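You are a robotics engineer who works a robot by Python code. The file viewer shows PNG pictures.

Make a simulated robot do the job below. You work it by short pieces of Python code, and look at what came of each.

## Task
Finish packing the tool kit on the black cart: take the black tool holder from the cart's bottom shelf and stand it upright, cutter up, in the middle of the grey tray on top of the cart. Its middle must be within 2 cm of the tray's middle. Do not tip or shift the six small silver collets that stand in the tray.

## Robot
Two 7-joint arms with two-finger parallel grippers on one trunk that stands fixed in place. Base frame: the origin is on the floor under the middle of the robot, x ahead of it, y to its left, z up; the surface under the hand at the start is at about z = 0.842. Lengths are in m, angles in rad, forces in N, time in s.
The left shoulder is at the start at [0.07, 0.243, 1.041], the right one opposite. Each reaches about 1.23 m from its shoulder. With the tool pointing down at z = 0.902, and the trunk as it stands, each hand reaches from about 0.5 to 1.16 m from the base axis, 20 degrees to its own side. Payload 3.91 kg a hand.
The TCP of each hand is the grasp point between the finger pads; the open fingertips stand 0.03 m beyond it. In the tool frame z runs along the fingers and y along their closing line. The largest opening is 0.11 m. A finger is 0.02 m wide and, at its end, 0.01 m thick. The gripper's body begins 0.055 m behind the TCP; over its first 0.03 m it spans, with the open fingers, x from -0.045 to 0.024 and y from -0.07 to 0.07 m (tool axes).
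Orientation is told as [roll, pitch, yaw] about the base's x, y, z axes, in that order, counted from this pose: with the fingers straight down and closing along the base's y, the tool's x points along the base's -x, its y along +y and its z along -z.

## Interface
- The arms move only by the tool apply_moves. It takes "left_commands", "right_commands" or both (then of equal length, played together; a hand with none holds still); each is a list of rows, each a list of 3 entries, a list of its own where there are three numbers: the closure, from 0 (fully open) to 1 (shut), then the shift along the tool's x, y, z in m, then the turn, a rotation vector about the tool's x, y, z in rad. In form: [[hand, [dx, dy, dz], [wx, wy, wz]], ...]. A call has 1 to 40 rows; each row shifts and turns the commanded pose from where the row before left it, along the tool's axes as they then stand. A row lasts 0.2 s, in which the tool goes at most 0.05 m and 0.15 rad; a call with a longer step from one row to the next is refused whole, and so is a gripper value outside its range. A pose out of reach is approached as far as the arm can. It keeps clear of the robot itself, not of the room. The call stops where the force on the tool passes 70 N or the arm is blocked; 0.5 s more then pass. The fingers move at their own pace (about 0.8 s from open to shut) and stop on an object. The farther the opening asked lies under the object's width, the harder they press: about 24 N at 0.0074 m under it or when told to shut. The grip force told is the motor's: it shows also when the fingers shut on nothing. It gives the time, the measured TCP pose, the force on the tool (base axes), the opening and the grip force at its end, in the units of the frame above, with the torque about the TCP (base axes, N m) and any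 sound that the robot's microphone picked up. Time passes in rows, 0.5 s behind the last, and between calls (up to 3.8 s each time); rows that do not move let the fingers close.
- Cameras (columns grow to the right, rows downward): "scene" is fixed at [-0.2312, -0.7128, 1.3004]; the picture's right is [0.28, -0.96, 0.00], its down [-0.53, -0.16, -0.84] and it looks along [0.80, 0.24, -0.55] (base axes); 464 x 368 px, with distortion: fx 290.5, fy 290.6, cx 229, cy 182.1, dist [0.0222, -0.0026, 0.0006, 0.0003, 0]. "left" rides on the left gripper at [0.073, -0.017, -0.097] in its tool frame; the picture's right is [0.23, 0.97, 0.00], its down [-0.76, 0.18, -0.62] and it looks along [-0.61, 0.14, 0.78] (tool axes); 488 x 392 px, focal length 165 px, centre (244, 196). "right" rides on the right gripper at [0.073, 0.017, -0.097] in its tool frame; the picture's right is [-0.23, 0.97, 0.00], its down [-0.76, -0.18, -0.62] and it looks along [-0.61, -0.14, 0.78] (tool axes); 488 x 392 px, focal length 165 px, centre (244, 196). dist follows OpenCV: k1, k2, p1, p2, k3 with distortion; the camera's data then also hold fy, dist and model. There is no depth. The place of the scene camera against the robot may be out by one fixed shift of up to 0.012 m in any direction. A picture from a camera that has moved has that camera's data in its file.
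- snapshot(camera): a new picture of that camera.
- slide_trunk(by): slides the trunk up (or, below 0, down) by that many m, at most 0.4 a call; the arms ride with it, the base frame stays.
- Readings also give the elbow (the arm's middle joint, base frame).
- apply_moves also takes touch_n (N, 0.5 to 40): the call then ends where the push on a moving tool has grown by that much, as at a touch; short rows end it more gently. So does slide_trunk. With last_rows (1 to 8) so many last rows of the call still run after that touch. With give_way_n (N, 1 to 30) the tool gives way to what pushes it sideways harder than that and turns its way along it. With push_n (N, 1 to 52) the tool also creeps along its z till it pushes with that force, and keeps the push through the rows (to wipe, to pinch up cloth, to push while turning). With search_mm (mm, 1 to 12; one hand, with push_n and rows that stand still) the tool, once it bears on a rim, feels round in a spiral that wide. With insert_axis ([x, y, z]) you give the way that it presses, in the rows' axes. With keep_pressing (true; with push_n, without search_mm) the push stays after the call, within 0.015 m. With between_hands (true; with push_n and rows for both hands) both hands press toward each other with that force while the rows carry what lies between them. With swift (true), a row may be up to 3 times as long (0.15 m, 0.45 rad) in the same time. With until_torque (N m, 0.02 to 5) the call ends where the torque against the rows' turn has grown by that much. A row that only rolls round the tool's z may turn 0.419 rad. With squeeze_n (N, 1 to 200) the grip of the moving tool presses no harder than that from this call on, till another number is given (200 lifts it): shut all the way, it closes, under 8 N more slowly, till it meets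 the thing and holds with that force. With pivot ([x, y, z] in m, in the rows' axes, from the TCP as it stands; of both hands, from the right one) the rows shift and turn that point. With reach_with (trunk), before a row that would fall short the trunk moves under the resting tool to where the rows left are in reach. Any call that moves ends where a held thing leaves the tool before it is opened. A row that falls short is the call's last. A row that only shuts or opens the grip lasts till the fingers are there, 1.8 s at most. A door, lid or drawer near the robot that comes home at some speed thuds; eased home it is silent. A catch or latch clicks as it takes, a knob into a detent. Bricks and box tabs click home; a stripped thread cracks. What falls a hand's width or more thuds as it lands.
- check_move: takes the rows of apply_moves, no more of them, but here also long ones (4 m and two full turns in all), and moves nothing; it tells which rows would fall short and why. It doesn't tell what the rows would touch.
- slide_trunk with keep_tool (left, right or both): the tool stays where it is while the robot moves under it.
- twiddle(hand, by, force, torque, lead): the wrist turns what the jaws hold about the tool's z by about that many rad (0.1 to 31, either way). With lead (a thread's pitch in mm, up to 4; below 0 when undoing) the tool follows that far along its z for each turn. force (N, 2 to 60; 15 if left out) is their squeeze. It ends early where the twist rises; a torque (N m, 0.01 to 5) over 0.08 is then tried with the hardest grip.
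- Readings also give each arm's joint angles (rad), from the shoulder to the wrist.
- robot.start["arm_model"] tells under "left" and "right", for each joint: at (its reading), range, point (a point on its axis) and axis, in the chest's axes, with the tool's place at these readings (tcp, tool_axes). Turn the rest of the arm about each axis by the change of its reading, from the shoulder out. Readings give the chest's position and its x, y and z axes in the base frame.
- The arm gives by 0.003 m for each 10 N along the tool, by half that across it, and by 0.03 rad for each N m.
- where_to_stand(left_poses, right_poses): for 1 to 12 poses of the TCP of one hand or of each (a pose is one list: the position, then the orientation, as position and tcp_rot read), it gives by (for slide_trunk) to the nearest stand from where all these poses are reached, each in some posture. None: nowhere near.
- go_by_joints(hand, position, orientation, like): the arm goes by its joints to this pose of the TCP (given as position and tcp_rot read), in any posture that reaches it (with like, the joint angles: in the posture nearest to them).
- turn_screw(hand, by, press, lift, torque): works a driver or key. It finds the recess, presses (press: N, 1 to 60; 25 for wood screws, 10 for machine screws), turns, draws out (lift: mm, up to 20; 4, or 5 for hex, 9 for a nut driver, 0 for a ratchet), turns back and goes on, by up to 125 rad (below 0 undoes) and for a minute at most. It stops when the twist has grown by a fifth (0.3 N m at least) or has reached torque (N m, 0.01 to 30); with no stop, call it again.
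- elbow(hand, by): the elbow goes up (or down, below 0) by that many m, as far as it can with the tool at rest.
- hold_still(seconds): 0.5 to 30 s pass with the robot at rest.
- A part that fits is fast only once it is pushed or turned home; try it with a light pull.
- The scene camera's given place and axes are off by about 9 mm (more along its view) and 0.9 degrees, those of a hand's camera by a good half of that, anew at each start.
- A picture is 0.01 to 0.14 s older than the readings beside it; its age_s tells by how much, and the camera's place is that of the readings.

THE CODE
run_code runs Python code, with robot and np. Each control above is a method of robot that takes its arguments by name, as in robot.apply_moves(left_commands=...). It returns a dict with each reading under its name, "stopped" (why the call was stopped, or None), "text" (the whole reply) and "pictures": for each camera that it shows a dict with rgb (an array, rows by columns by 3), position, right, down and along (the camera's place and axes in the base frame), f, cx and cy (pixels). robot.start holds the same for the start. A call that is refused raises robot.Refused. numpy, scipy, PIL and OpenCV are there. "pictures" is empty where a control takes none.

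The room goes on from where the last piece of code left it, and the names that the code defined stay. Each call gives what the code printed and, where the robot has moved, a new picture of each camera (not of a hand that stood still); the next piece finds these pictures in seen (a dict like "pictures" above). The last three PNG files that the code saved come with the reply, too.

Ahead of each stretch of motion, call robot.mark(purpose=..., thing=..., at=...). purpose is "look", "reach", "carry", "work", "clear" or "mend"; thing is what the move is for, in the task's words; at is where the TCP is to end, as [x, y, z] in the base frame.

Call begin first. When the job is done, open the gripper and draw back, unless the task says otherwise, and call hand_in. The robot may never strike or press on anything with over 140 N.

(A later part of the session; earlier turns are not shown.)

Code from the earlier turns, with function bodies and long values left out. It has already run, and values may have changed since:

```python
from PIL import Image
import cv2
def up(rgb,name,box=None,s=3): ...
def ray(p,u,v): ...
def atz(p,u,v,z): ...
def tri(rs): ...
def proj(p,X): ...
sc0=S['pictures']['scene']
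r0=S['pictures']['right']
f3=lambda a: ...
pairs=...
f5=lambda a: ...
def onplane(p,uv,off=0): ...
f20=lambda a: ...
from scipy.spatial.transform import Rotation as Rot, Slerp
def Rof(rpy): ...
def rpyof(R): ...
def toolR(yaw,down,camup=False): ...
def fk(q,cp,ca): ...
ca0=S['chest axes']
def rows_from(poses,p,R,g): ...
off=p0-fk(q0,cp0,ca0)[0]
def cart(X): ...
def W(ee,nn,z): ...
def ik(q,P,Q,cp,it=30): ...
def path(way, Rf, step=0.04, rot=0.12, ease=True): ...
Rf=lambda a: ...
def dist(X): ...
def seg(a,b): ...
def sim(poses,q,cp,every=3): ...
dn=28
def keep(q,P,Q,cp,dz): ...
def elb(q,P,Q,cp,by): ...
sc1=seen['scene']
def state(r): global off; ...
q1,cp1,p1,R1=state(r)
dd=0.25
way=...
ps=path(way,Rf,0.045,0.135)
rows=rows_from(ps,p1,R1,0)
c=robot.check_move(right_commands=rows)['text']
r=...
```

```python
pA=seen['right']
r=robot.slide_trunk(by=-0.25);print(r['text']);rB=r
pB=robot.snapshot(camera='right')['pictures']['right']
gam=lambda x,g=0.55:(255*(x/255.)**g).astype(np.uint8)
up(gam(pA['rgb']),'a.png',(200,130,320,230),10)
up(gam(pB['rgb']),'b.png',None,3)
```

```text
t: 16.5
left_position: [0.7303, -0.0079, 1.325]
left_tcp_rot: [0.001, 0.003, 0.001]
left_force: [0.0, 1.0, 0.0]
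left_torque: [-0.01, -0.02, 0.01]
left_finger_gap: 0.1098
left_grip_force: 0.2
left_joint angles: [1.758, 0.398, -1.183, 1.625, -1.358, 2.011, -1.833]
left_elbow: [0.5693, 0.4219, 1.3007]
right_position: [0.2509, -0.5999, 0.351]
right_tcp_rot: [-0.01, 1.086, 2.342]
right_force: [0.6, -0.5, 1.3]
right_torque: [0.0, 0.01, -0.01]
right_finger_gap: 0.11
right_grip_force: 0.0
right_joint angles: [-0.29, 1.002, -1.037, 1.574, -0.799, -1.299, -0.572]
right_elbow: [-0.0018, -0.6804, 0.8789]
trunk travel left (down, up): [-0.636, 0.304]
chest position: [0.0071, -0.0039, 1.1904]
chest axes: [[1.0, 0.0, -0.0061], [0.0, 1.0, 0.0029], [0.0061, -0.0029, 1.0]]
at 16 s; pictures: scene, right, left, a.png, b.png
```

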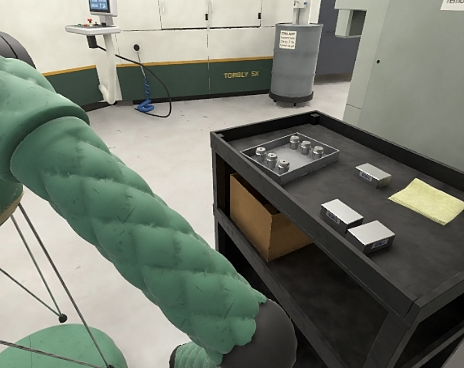

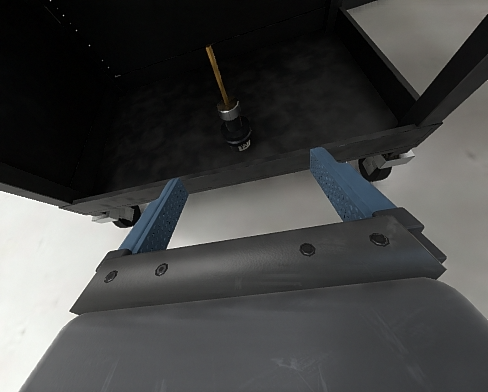

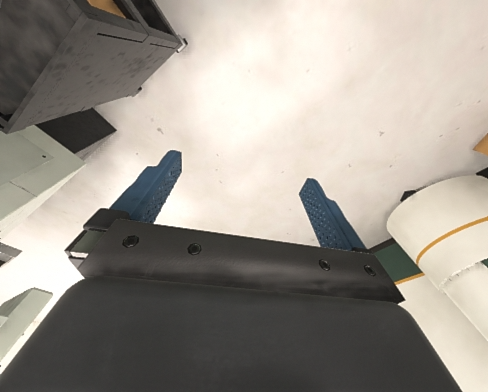

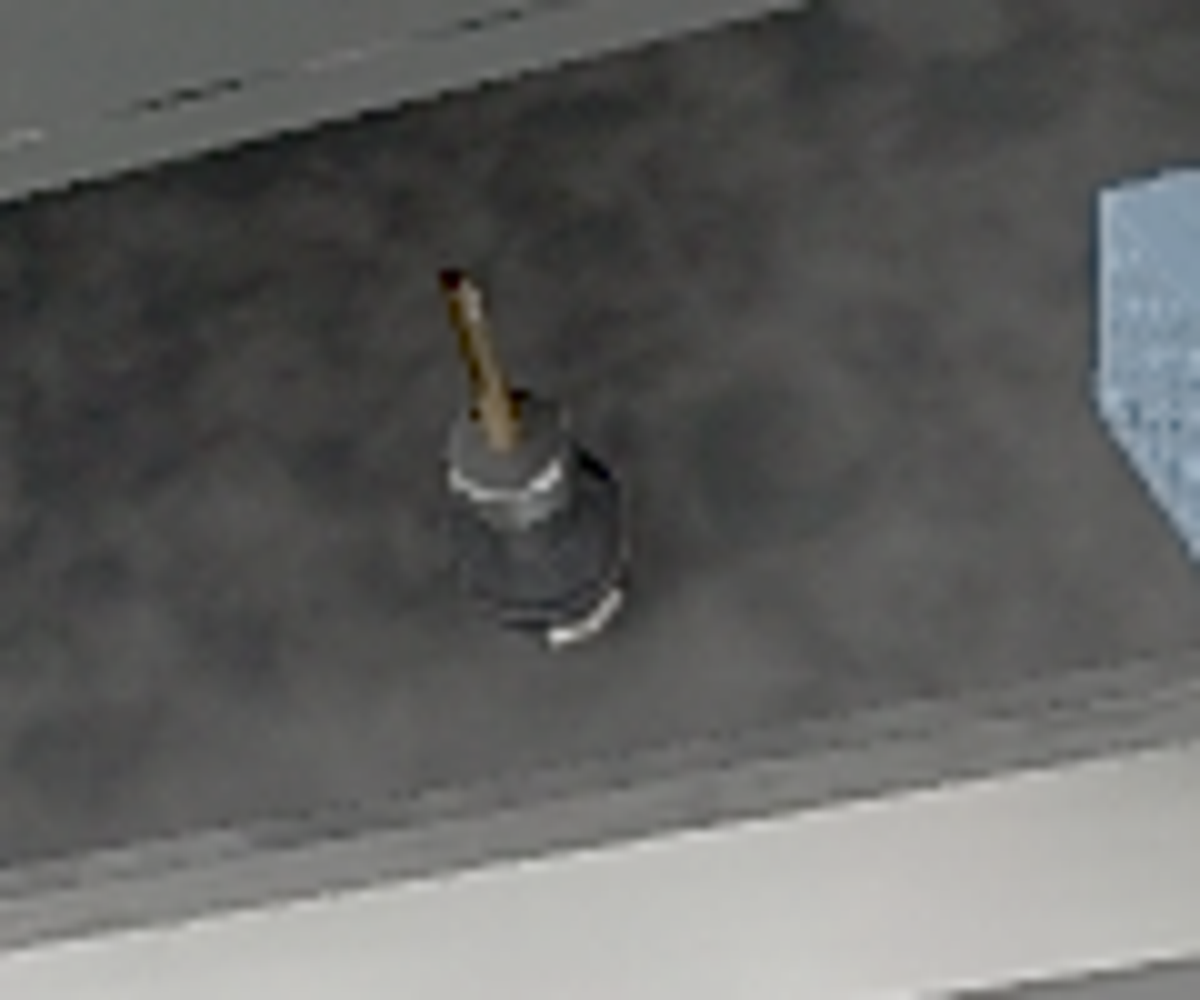

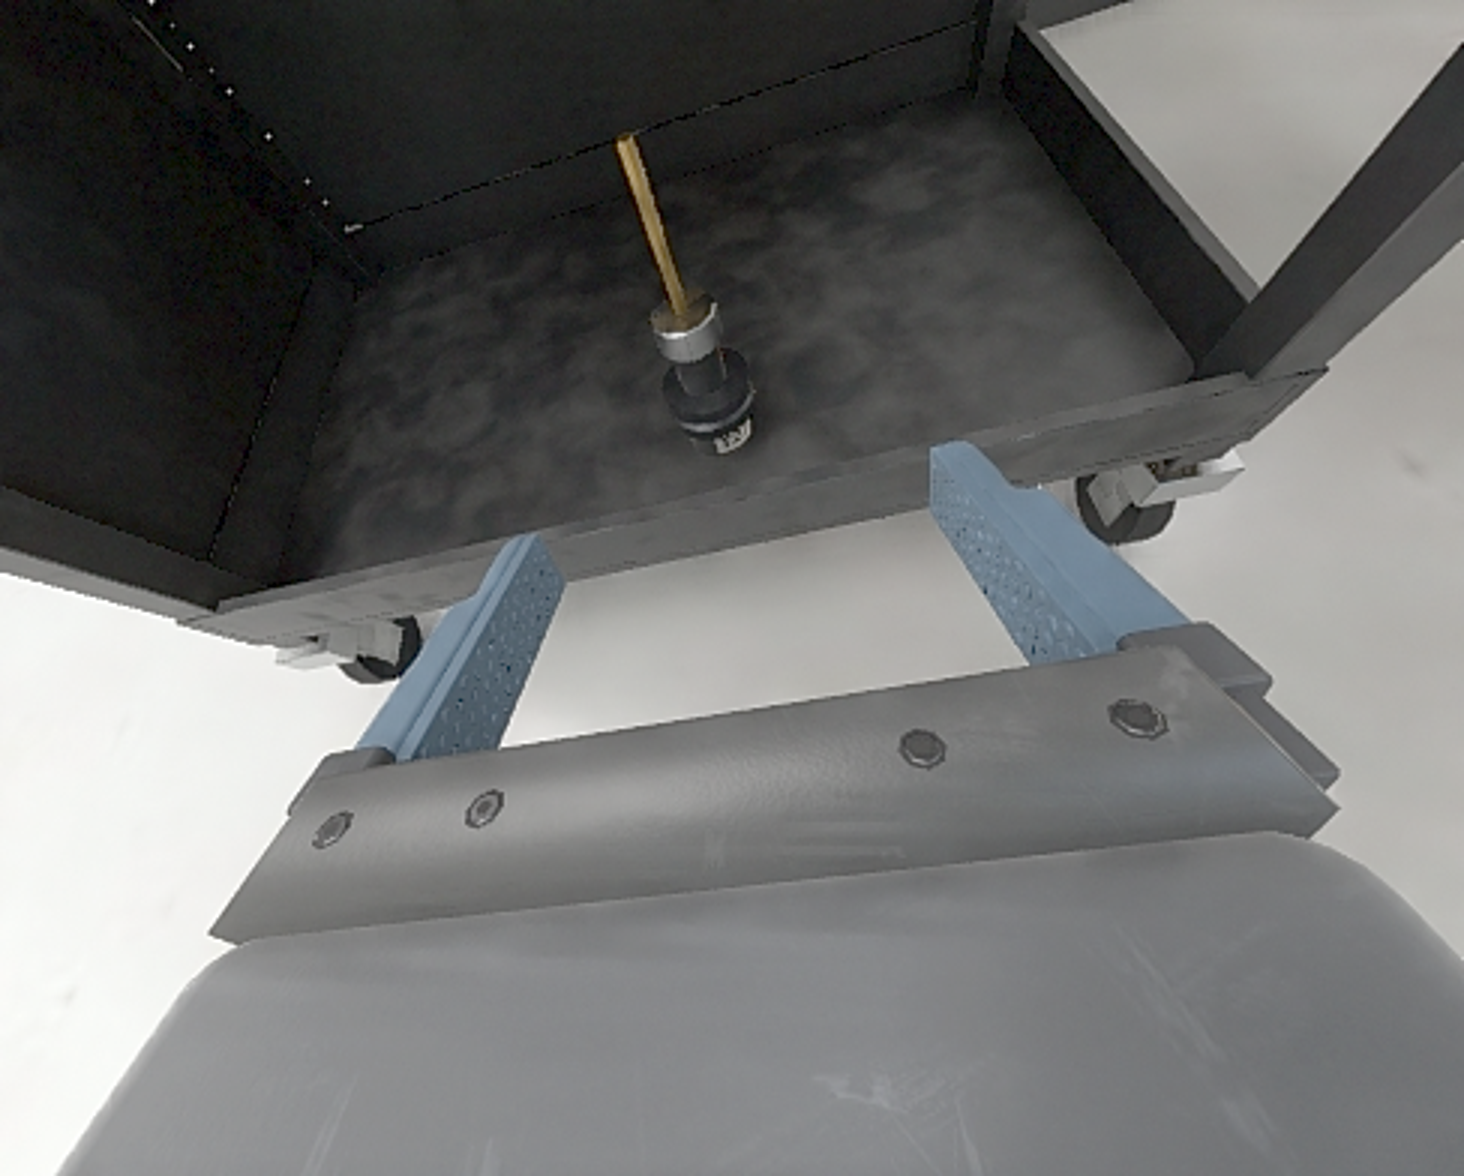

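```python
fA=lambda a:(200+(a[0]+.5)/10-.5,130+(a[1]+.5)/10-.5)
for k,(a,b) in dict(tip=((460,285),(625,139)),nut=((505,440),(683,312))).items():
    X,er=tri([ray(pA,*fA(a)),ray(pB,*f3(b))]);print(k,X,cart(X),er)
X,er=tri([ray(pA,*fA((505,440))),ray(pB,*f3((683,312))),ray(sc0,*f20((378,455)))]);print(X,er)
for k,px in dict(lipR=(1326,370),lipL=(178,622),lipmid=(760,500),liplow=(760,541)).items():
    print(k,*onplane(pB,f3(px)))
for k,px in dict(liplow=(600,842),liptop=(600,785)).items():
    print(k,*onplane(pA,fA(px)))
def avg(cam,k=5):
    ps=[robot.snapshot(camera=cam)['pictures'][cam] for _ in range(k)]
    p=dict(ps[-1]);p['rgb']=np.mean([x['rgb'] for x in ps],0);return p
up(gam(pB['rgb']),'b.png',(185,35,285,175),9)
```

```text
tip [ 0.4267 -0.741   0.3488] [0.4173 0.0932 0.3488] [0.00048012351850327536, 0.00048012351850326766]
nut [ 0.432  -0.7436  0.2583] [0.4154 0.0988 0.2583] [0.0005104496769402889, 0.0005104496769402234]
[ 0.4306 -0.7471  0.2522] [0.004787656172221299, 0.00535977141422869, 0.009838318039303375]
lipR [ 0.1236 -0.9116  0.1988] 0.752
lipL [ 0.6736 -0.3633  0.1909] -0.024
lipmid [ 0.3451 -0.6908  0.1893] 0.44
liplow [ 0.3511 -0.6848  0.136 ] 0.431
liplow [ 0.3618 -0.6742  0.1365] 0.416
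liptop [ 0.3565 -0.6794  0.1976] 0.424
at 16 s; pictures: b.png
```

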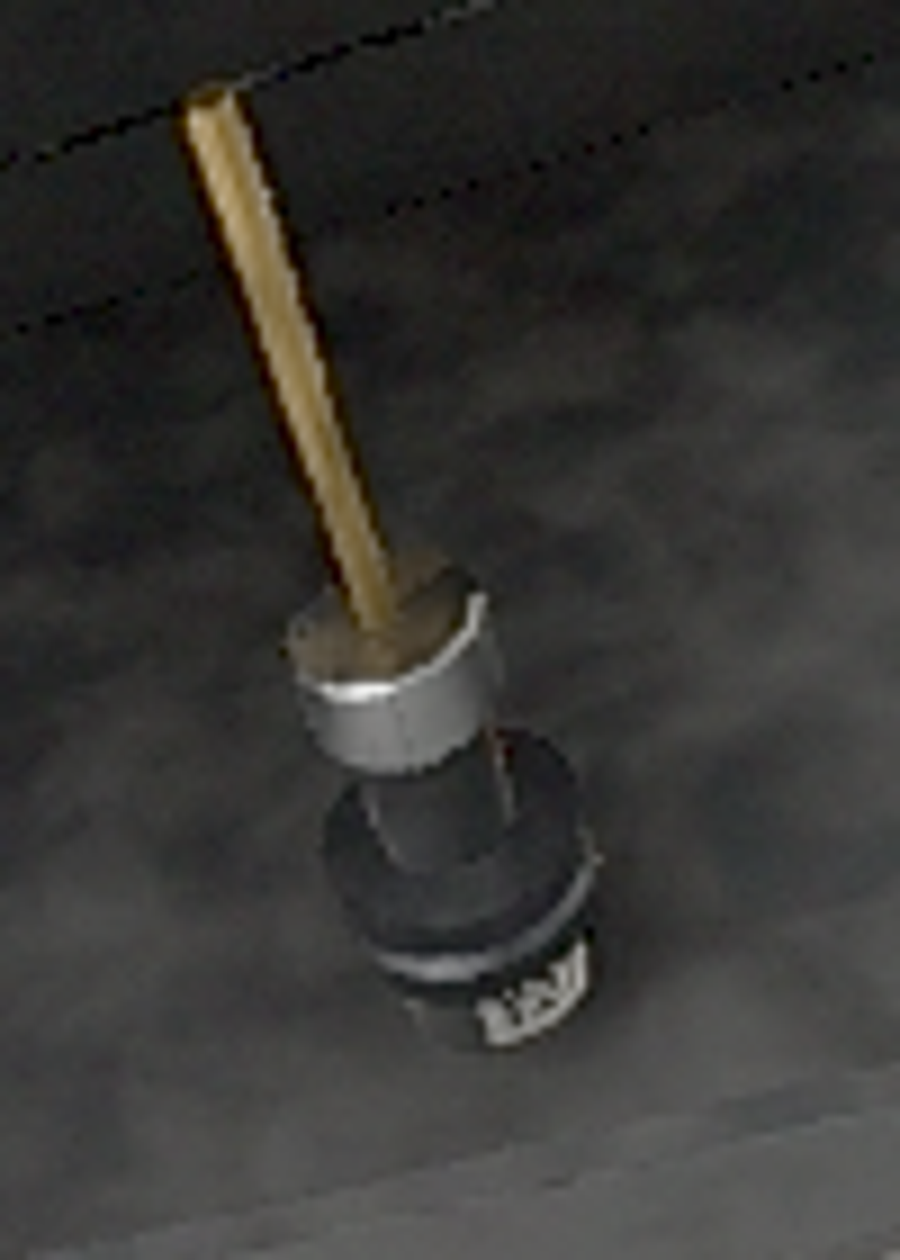

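```python
f9=lambda a:(185+(a[0]+.5)/9-.5,35+(a[1]+.5)/9-.5)
for k,(a,b) in dict(tip=((458,282),(207,100)),nut=((505,438),(385,622))).items():
    X,er=tri([ray(pA,*fA(a)),ray(pB,*f9(b))]);print(k,X,cart(X),er)
H=np.array([0.430,-0.743,0])
def hgt(p,uv,rad,H):
    o,d=ray(p,*uv);t=(np.linalg.norm((H-o)[:2])-rad)/np.linalg.norm(d[:2]);return o+t*d
for k,(px,rad) in dict(tip=((207,100),0),nuttop=((385,622),0),nutfront=((400,685),.021),nutlow=((425,768),.021),necklow=((458,868),.016),fltop=((472,928),.0315),fllow=((485,972),.0315),foot=((510,1052),.026)).items():
    print(k,hgt(pB,f9(px),rad,H))
for k,(a,b) in dict(nut=((287,648),(487,597)),neck=((365,800),(507,765)),fl=((323,860),(590,800)),foot=((410,1010),(605,960)),cut=((240,285),(295,270))).items():
    print(k,np.linalg.norm(hgt(pB,f9(a),0,H)-hgt(pB,f9(b),0,H)))
def overlay(p,circles,box,s,name,g=0.55):
    im=np.array(Image.fromarray(gam(p['rgb'],g)).crop(box).resize(((box[2]-box[0])*s,(box[3]-box[1])*s),Image.BICUBIC))
    for (x,y,z,rad) in circles:
        pts=np.array([(proj(p,[x+rad*np.cos(a),y+rad*np.sin(a),z])-box[:2]+.5)*s-.5 for a in np.linspace(0,2*np.pi,50)])
        cv2.polylines(im,[pts.astype(np.int32)],True,(255,0,0),1)
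    Image.fromarray(im).save(name)
```

```text
tip [ 0.4278 -0.7414  0.3489] [0.4168 0.0942 0.3489] [0.0005627123428505973, 0.0005627123428504676]
nut [ 0.433  -0.7445  0.2574] [0.4153 0.1001 0.2574] [0.0004110475163278029, 0.0004110475163278227]
tip [ 0.4303 -0.7426  0.3478]
nuttop [ 0.4301 -0.7429  0.2597]
nutfront [ 0.4139 -0.7295  0.2612]
nutlow [ 0.4142 -0.729   0.2411]
necklow [ 0.4185 -0.7317  0.2083]
fltop [ 0.4067 -0.7214  0.2052]
fllow [ 0.407  -0.721   0.1907]
foot [ 0.412  -0.7236  0.1543]
nut 0.04175725378683396
neck 0.033288034932971645
fl 0.06454343026681499
foot 0.05416964782690718
cut 0.00933314840957352
at 16 s; pictures: none, as the robot has not moved
```

```python
q,cp,p,R=state(rB)
for x in (0.01,-0.01):
    for y in (0.055,-0.055):
        print(x,y,(proj(pB,p+R@np.array([x,y,0.03]))+.5)*3-.5)
print(R.T@(pB['position']-p))
dn=22
Rg=Rf([-45,dn,-180]);G=np.array([0.430,-0.743,0.250])
pre=G-0.05*Rg[:,2]
way=[[*p,-45,28,-180],[*pre,-45,dn,-180]]
ps=path(way,Rf,0.035,0.12);qq=sim(ps,q,cp,3);sim([(G,Rg)],qq,cp)
rows=rows_from(ps,p,R,0.0)
c=robot.check_move(right_commands=rows_from(ps+[(G,Rg)],p,R,0))['text'];print(c)
if c.startswith('every'):
    robot.mark(purpose='reach',thing='black tool holder',at=list(G))
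    r=robot.apply_moves(right_commands=rows);print(r['text']);rC=r
    pC=robot.snapshot(camera='right')['pictures']['right']
    model=lambda H,z0=0.15:[(H[0],H[1],z0+z,rad) for z,rad in ((0.198,.005),(.11,.021),(.09,.021),(.055,.0315),(0,.027))]
    overlay(pC,model(H),(130,0,380,260),5,'a.png')
```

```text
0.01 0.055 [929.3417 449.1165]
0.01 -0.055 [547.6344 529.3797]
-0.01 0.055 [928.3814 513.4436]
-0.01 -0.055 [575.9075 581.2241]
[ 0.0737  0.0166 -0.0959]
0 tcp [ 0.44 -0.12  0.35] el [ 0.68 -0.25  0.87] [ 0.   -0.68] [-0.28  1.   -1.04  1.56 -0.79 -1.28 -0.58] [0.25 0.25 0.16] 0.02 
3 tcp [ 0.43 -0.04  0.31] el [ 0.64 -0.24  0.84] [ 0.03 -0.66] [-0.18  0.94 -1.02  1.35 -0.82 -1.16 -0.55] [0.24 0.22 0.09] 0.08 
6 tcp [0.42 0.04 0.27] el [ 0.59 -0.24  0.8 ] [ 0.07 -0.63] [-0.06  0.84 -1.02  1.1  -0.89 -1.04 -0.49] [0.24 0.16 0.06] 0.07 
7 tcp [0.42 0.05 0.27] el [ 0.58 -0.24  0.8 ] [ 0.07 -0.62] [-0.04  0.83 -1.02  1.06 -0.9  -1.03 -0.48] [0.24 0.16 0.05] 0.04 
min [0.2414 0.1571 0.0525]
0 tcp [0.42 0.1  0.25] el [ 0.55 -0.24  0.78] [ 0.1 -0.6] [ 0.04  0.77 -1.04  0.88 -0.94 -0.93 -0.42] [0.24 0.13 0.03] 0.18 
min [0.2386 0.1285 0.0338]
every row is in reach
t: 18.5
left_position: [0.7304, -0.0079, 1.325]
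left_tcp_rot: [0.001, 0.003, 0.001]
left_force: [-0.6, -0.9, 0.4]
left_torque: [0.0, 0.0, 0.03]
left_finger_gap: 0.1098
left_grip_force: 0.0
left_joint angles: [1.758, 0.4, -1.183, 1.628, -1.358, 2.011, -1.831]
left_elbow: [0.5665, 0.421, 1.3019]
right_position: [0.3978, -0.7104, 0.2673]
right_tcp_rot: [0.003, 1.183, 2.368]
right_force: [-0.5, -0.3, 0.6]
right_torque: [0.0, -0.01, 0.02]
right_finger_gap: 0.11
right_grip_force: 0.1
right_joint angles: [-0.047, 0.827, -1.011, 1.058, -0.916, -1.023, -0.476]
right_elbow: [0.0705, -0.62, 0.8023]
right joints allow a turn about the tool's z of: [3.665, -2.793]
trunk travel left (down, up): [-0.636, 0.304]
chest position: [0.0083, -0.0028, 1.19]
chest axes: [[1.0, -0.0001, -0.0072], [0.0001, 1.0, 0.003], [0.0072, -0.003, 1.0]]
at 18 s; pictures: scene, right, a.png
```

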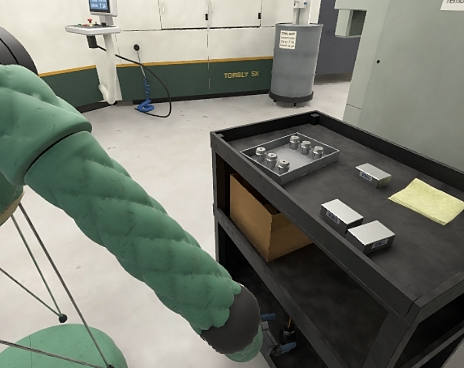

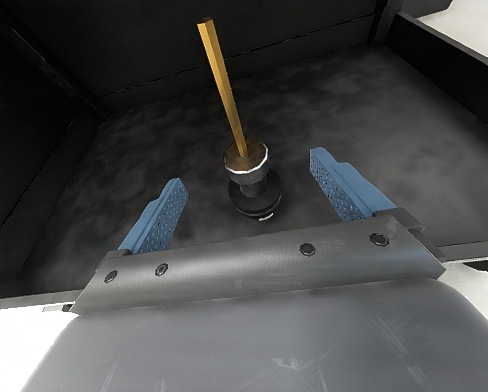

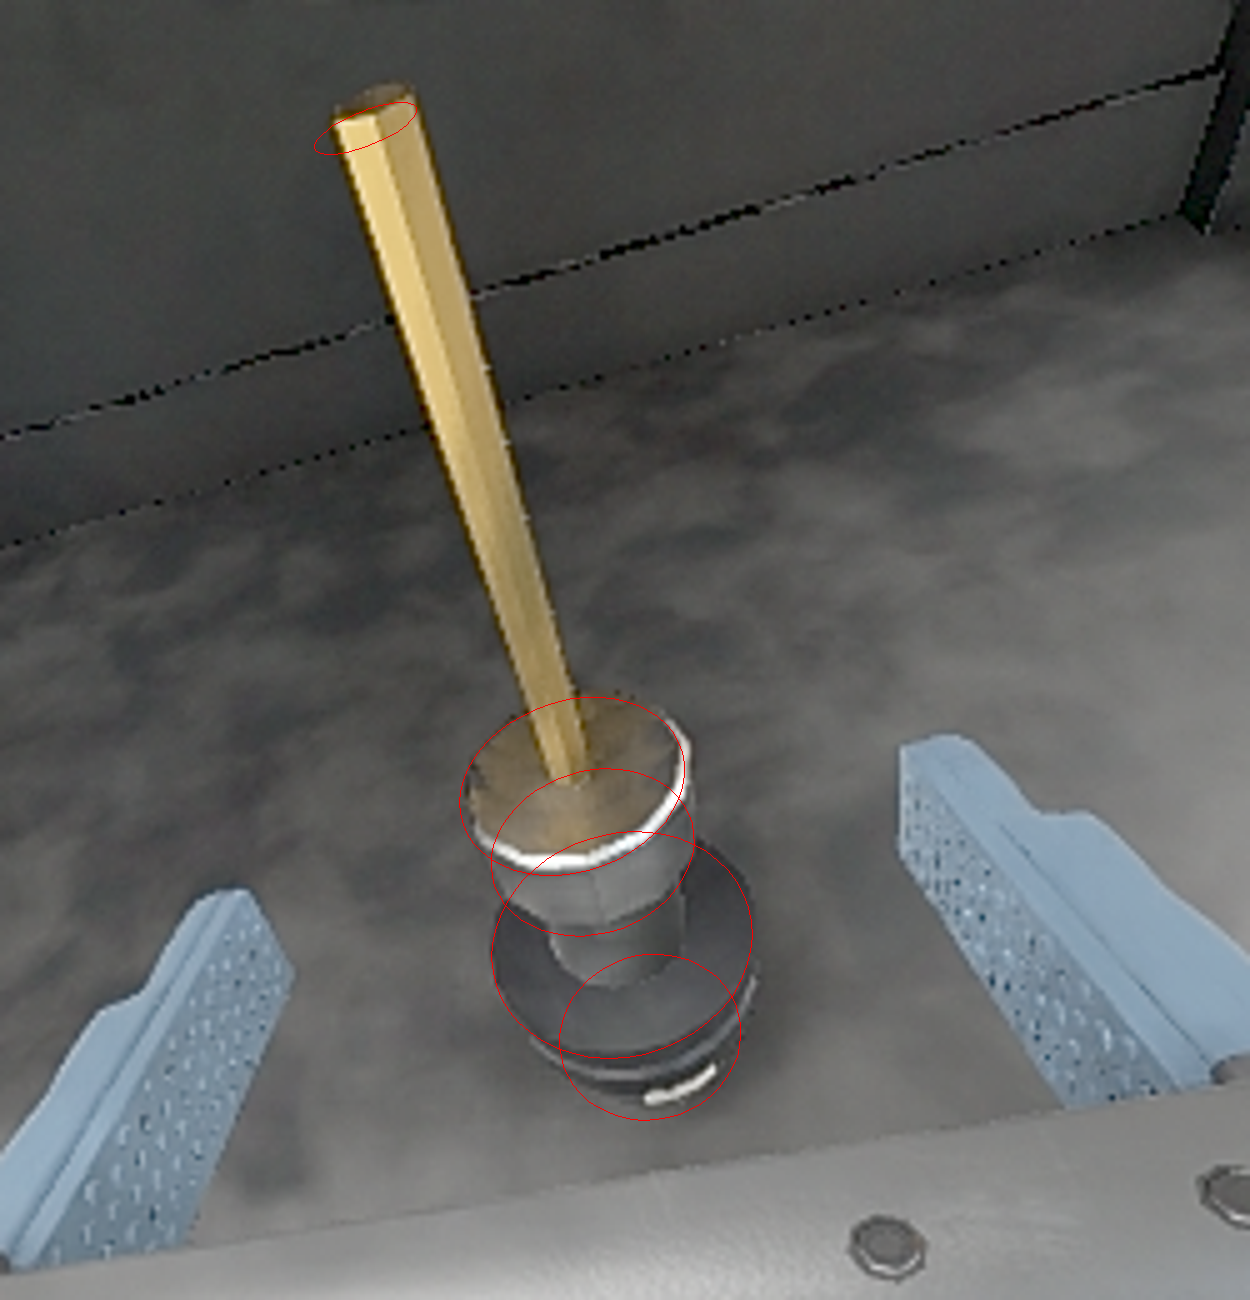

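```python
Z=[0,0,0]
r=robot.apply_moves(right_commands=[[0.15,[0.0006,0.001,0.02],Z],[0.3,[0.0006,0.0007,0.02],Z],[0.4,[0,0,0.01],Z],[1,Z,Z],[1,Z,Z]]);print(r['text']);rD=r
pD=robot.snapshot(camera='right')['pictures']['right']
overlay(pD,model(H),(130,0,380,260),5,'a.png')
```

```text
t: 20.3
left_position: [0.7302, -0.0078, 1.325]
left_tcp_rot: [0.001, 0.003, 0.001]
left_force: [-0.1, 0.0, 0.7]
left_mean force: [-0.31, -0.14, 0.26]
left_torque: [0.0, 0.01, 0.05]
left_finger_gap: 0.1098
left_grip_force: 0.2
left_joint angles: [1.758, 0.4, -1.183, 1.628, -1.356, 2.011, -1.829]
left_elbow: [0.5665, 0.421, 1.3019]
right_position: [0.4308, -0.7439, 0.2486]
right_tcp_rot: [0.004, 1.182, 2.363]
right_force: [-0.2, -0.8, -0.6]
right_mean force: [-1.12, -0.1, -0.27]
right_torque: [0.08, -0.06, 0.02]
right_finger_gap: 0.0414
right_grip_force: 23.9
right_joint angles: [0.026, 0.777, -1.016, 0.888, -0.956, -0.925, -0.417]
right_elbow: [0.0985, -0.5998, 0.7809]
right joints allow a turn about the tool's z of: [3.491, -2.793]
trunk travel left (down, up): [-0.636, 0.304]
chest position: [0.0084, -0.0028, 1.19]
chest axes: [[1.0, 0.0, -0.0072], [0.0, 1.0, 0.003], [0.0072, -0.003, 1.0]]
at 20 s; pictures: scene, right, a.png
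```

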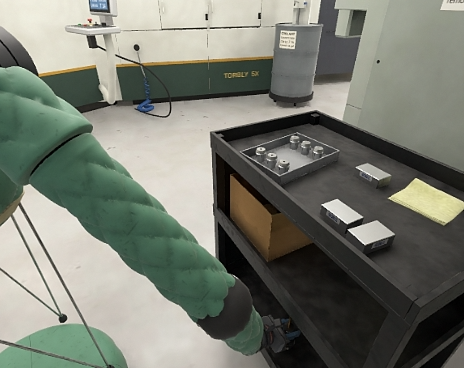

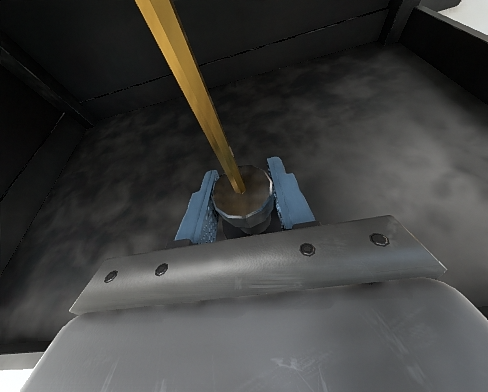

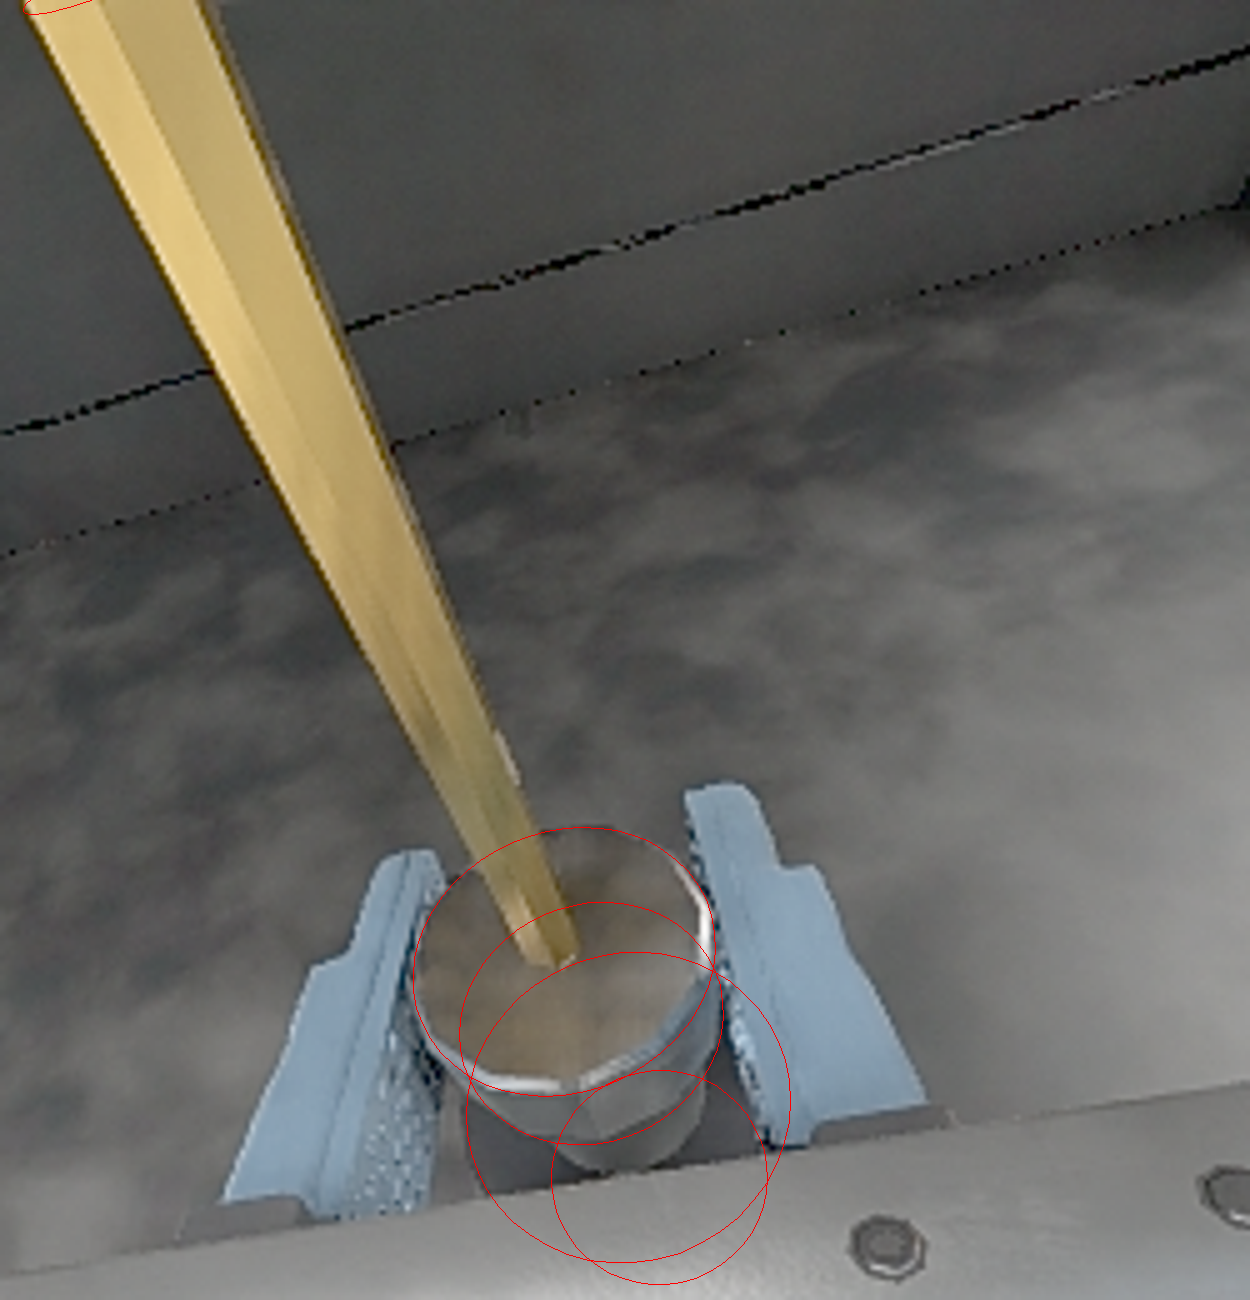

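```python
print(onplane(pA,fA((400,100))),onplane(pA,(240,100)))
q,cp,p,R=state(rD);c0=cart(p);print(c0)
T=np.array([0.615,-0.661,0.945])
robot.mark(purpose='carry',thing='black tool holder',at=list(T))
Ry=lambda a:Rot.from_rotvec([0,0,np.radians(a[0])]).as_matrix()@R
ps=[(W(c0[0],c0[1]+b,c0[2]+h),R) for b,h in ((0,0.005),(-0.001,0.018),(-0.004,0.038),(-0.009,0.059),(-0.015,0.076),(-0.022,0.085))]
sim(ps,q,cp,5)
r=robot.apply_moves(right_commands=rows_from(ps,p,R,1));print(r['text']);rE=r
pE=robot.snapshot(camera='right')['pictures']['right']
up(np.hstack([gam(pD['rgb'])[:260,120:340],gam(pE['rgb'])[:260,120:340]]),'a.png',None,3)
```

```text
(array([ 0.3503, -0.6856,  0.5196]), 0.432) (array([ 0.3396, -0.6962,  0.5811]), 0.447)
[0.4165 0.0981 0.2486]
0 tcp [0.42 0.1  0.25] el [ 0.55 -0.23  0.78] [ 0.1  -0.61] [ 0.02  0.79 -1.01  0.92 -0.94 -0.92 -0.44] [0.24 0.13 0.04] 0.03 
5 tcp [0.42 0.08 0.33] el [ 0.62 -0.21  0.85] [ 0.07 -0.67] [-0.08  0.96 -0.97  1.26 -0.81 -1.04 -0.58] [0.21 0.12 0.12] 0.04 
min [0.2135 0.1142 0.0372]
t: 22.0
left_position: [0.7304, -0.0082, 1.3249]
left_tcp_rot: [0.001, 0.003, 0.001]
left_force: [-0.3, -0.5, -0.3]
left_torque: [0.0, -0.04, -0.04]
left_finger_gap: 0.1098
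left_grip_force: 0.1
left_joint angles: [1.758, 0.4, -1.182, 1.63, -1.356, 2.011, -1.831]
left_elbow: [0.5707, 0.4205, 1.3016]
right_position: [0.4153, -0.7272, 0.3343]
right_tcp_rot: [0.007, 1.182, 2.367]
right_force: [-0.4, -1.0, -10.2]
right_torque: [-0.02, -0.02, 0.0]
right_finger_gap: 0.0414
right_grip_force: 24.1
right_joint angles: [-0.077, 0.963, -0.986, 1.26, -0.812, -1.056, -0.571]
right_elbow: [0.0655, -0.672, 0.8578]
right joints allow a turn about the tool's z of: [3.84, -2.618]
trunk travel left (down, up): [-0.636, 0.304]
chest position: [0.0082, -0.004, 1.1903]
chest axes: [[1.0, 0.0001, -0.0074], [-0.0001, 1.0, 0.0041], [0.0074, -0.0041, 1.0]]
at 22 s; pictures: scene, right, a.png
```

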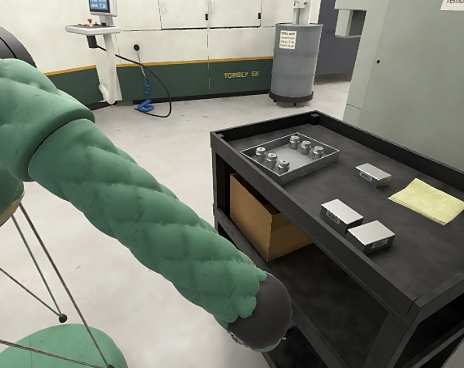

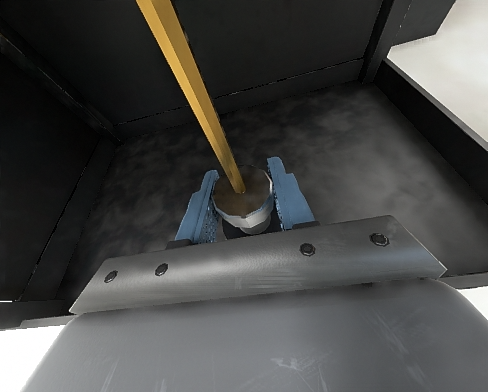

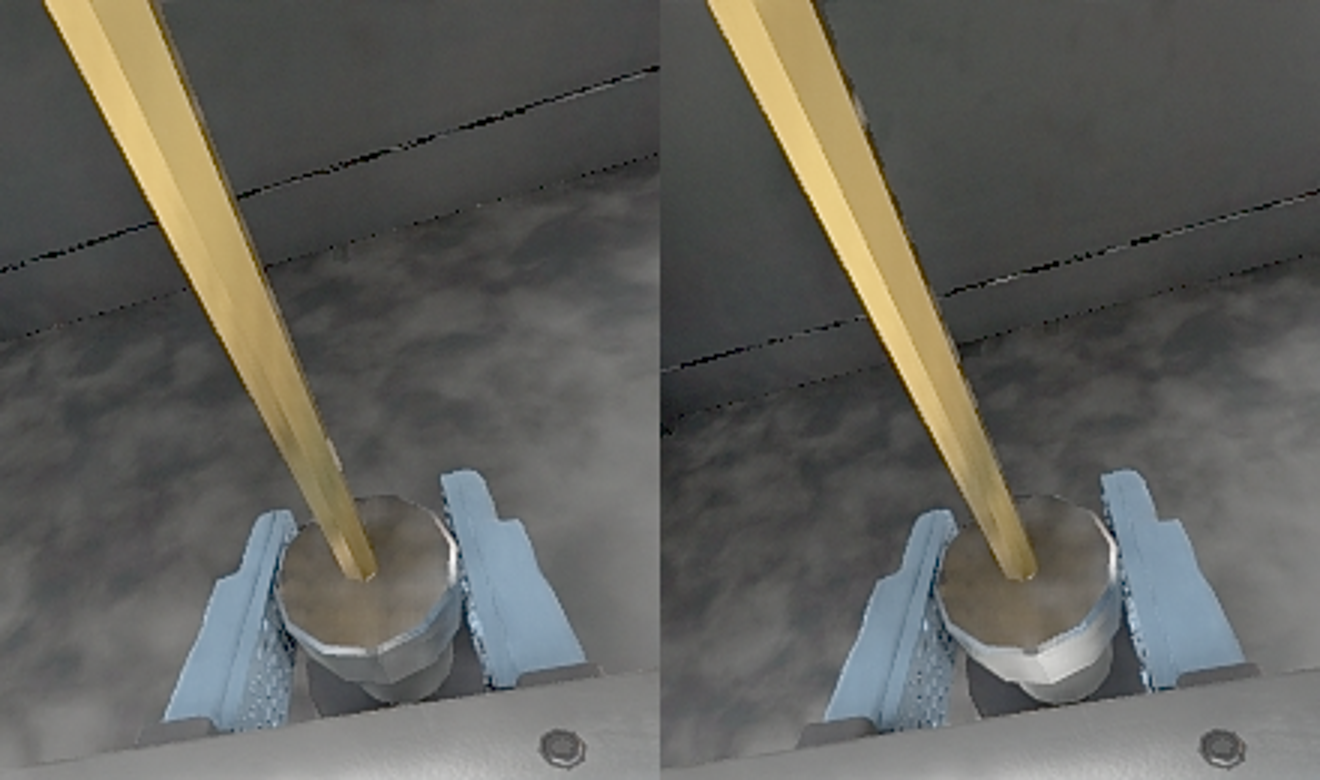

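```python
q,cp,p,R=state(rE)
back=[[*p,0],[*W(0.41,-0.04,0.34),0],[*W(0.39,-0.098,0.41),1],[*W(0.34,-0.105,0.6),3]]
ps=path(back,Ry,0.04,0.1);qq=sim(ps,q,cp,4)
top=[[*W(0.34,-0.105,0.88),3],[*W(0.315,-0.095,0.99),4],[*W(0.285,-0.03,1.035),6],[*W(0.237,0.13,1.03),8],[*W(0.2275,0.1695,1.01),8]]
sim(path(top,Ry,0.04,0.1),qq,cp+[0,0,0.28],4)
rows=rows_from(ps,p,R,1)
c=robot.check_move(right_commands=rows)['text'];print(c)
if c.startswith('every'):
    r=robot.apply_moves(right_commands=rows);print(r['stopped'],r['right_force'],r['right_finger_gap'],cart(r['right_position']),cart(r['right_elbow']))
    if r['stopped'] is None and cart(r['right_position'])[1]<-0.09 and r['right_finger_gap']>0.038:
        r=robot.slide_trunk(by=0.28);print(r['text']);rF=r
```

```text
0 tcp [0.42 0.06 0.33] el [ 0.63 -0.21  0.85] [ 0.06 -0.67] [-0.09  0.97 -0.99  1.28 -0.81 -1.07 -0.58] [0.21 0.13 0.12] 0.02 
4 tcp [ 0.4  -0.07  0.36] el [ 0.66 -0.24  0.86] [ 0.02 -0.68] [-0.22  0.98 -1.01  1.52 -0.82 -1.29 -0.62] [0.24 0.23 0.15] 0.09 
8 tcp [ 0.37 -0.11  0.49] el [ 0.69 -0.2   0.94] [ 0.02 -0.73] [-0.29  1.16 -0.99  1.92 -0.76 -1.48 -0.76] [0.21 0.21 0.09] 0.09 
12 tcp [ 0.34 -0.1   0.6 ] el [ 0.7  -0.17  1.01] [ 0.04 -0.76] [-0.29  1.3  -0.95  2.15 -0.68 -1.55 -0.84] [0.21 0.18 0.08] 0.02 
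min [0.2035 0.1285 0.0778]
0 tcp [ 0.34 -0.11  0.89] el [ 0.7  -0.16  1.3 ] [ 0.05 -0.76] [-0.29  1.32 -0.94  2.18 -0.67 -1.56 -0.85] [0.44 0.29 0.08] 0.03 
4 tcp [ 0.3  -0.07  1.02] el [ 0.69 -0.12  1.4 ] [ 0.08 -0.78] [-0.24  1.51 -0.86  2.38 -0.5  -1.57 -0.91] [0.52 0.32 0.12] 0.06 
8 tcp [0.25 0.06 1.03] el [ 0.68 -0.11  1.4 ] [ 0.09 -0.78] [-0.1   1.51 -0.74  2.2  -0.33 -1.3  -1.03] [0.52 0.24 0.13] 0.07 
12 tcp [0.23 0.17 1.01] el [ 0.67 -0.11  1.34] [ 0.1  -0.77] [ 0.01  1.38 -0.68  1.98 -0.28 -1.11 -1.18] [0.46 0.19 0.11] 0.03 
min [0.4408 0.192  0.0789]
every row is in reach
None [-0.4, -0.6, -9.7] 0.0414 [ 0.3394 -0.1061  0.5996] [ 0.6994 -0.1722  1.0147]
t: 28.7
left_position: [0.73, -0.0088, 1.6038]
left_tcp_rot: [0.001, 0.003, 0.001]
left_force: [-0.5, 0.4, 0.3]
left_torque: [-0.03, -0.01, 0.0]
left_finger_gap: 0.1098
left_grip_force: 0.1
left_joint angles: [1.758, 0.401, -1.183, 1.634, -1.354, 2.011, -1.827]
left_elbow: [0.5685, 0.4208, 1.5768]
right_position: [0.3408, -0.547, 0.8811]
right_tcp_rot: [0.016, 1.185, 2.421]
right_force: [-1.0, 0.4, -9.2]
right_torque: [-0.05, -0.05, 0.0]
right_finger_gap: 0.0414
right_grip_force: 23.8
right_joint angles: [-0.281, 1.295, -0.962, 2.149, -0.686, -1.566, -0.84]
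right_elbow: [0.041, -0.7531, 1.2957]
trunk travel left (down, up): [-0.916, 0.024]
chest position: [0.0108, -0.0062, 1.4694]
chest axes: [[1.0, 0.0, -0.0072], [0.0, 1.0, 0.0038], [0.0072, -0.0038, 1.0]]
at 29 s; pictures: scene, right, left
```

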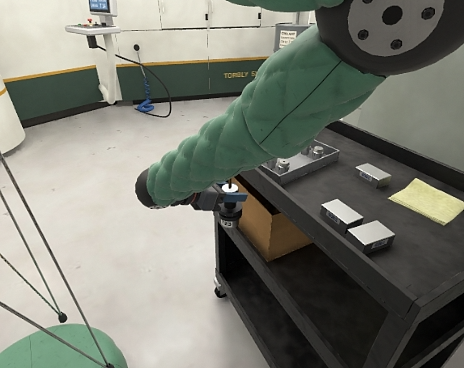

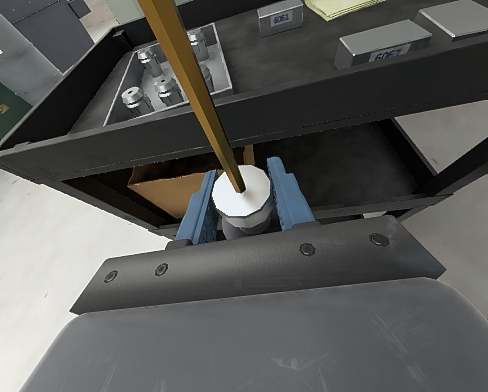

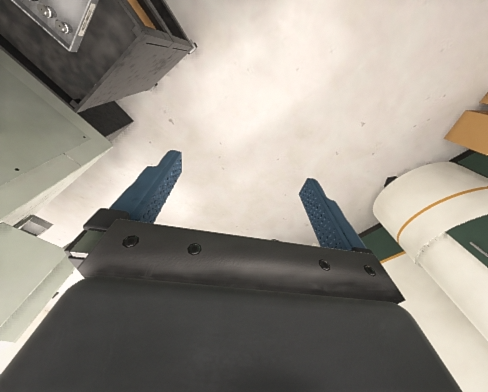

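```python
scF=seen['scene']
q,cp,p,R=state(rF)
top=[[*p,0],[*W(0.315,-0.095,0.99),1],[*W(0.285,-0.03,1.035),3],[*W(0.237,0.13,1.03),5],[0.615,-0.661,1.01,5]]
ps=path(top,Ry,0.035,0.1)
rows=rows_from(ps,p,R,1)
c=robot.check_move(right_commands=rows)['text'];print(c)
if c.startswith('every'):
    r=robot.apply_moves(right_commands=rows);print(r['text']);rG=r
    pG=robot.snapshot(camera='right')['pictures']['right'];scG=robot.snapshot(camera='scene')['pictures']['scene']
    F={k:tri([ray(sc0,*f3(a)),ray(r0,*f3(b))])[0] for k,(a,b) in pairs.items()}
    circ=[(*v,0.003) for v in F.values()]
    P=np.array(r['right_position'])
    overlay(pG,circ+model(P,P[2]-0.0986)[1:3],(60,30,440,320),4,'a.png',0.8)
    overlay(scG,circ+model(P,P[2]-0.0986),(200,50,360,200),8,'b.png',0.7)
```

```text
every row is in reach
t: 32.1
left_position: [0.7299, -0.0076, 1.6044]
left_tcp_rot: [0.001, 0.003, 0.001]
left_force: [0.5, -0.7, 1.1]
left_torque: [0.05, -0.01, 0.02]
left_finger_gap: 0.1098
left_grip_force: 0.0
left_joint angles: [1.759, 0.405, -1.18, 1.641, -1.351, 2.011, -1.824]
left_elbow: [0.5686, 0.4245, 1.581]
right_position: [0.6167, -0.6584, 1.0114]
right_tcp_rot: [0.008, 1.184, 2.505]
right_force: [0.0, 0.7, -9.6]
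right_torque: [-0.01, 0.0, 0.01]
right_finger_gap: 0.0414
right_grip_force: 23.9
right_joint angles: [0.016, 1.388, -0.695, 1.99, -0.297, -1.131, -1.166]
right_elbow: [0.1019, -0.7683, 1.3481]
right joints allow a turn about the tool's z of: [5.934, -1.92]
trunk travel left (down, up): [-0.916, 0.024]
chest position: [0.0123, -0.006, 1.4693]
chest axes: [[1.0, 0.0001, -0.0085], [0.0, 1.0, 0.0043], [0.0085, -0.0043, 1.0]]
at 32 s; pictures: scene, right, a.png, b.png
```

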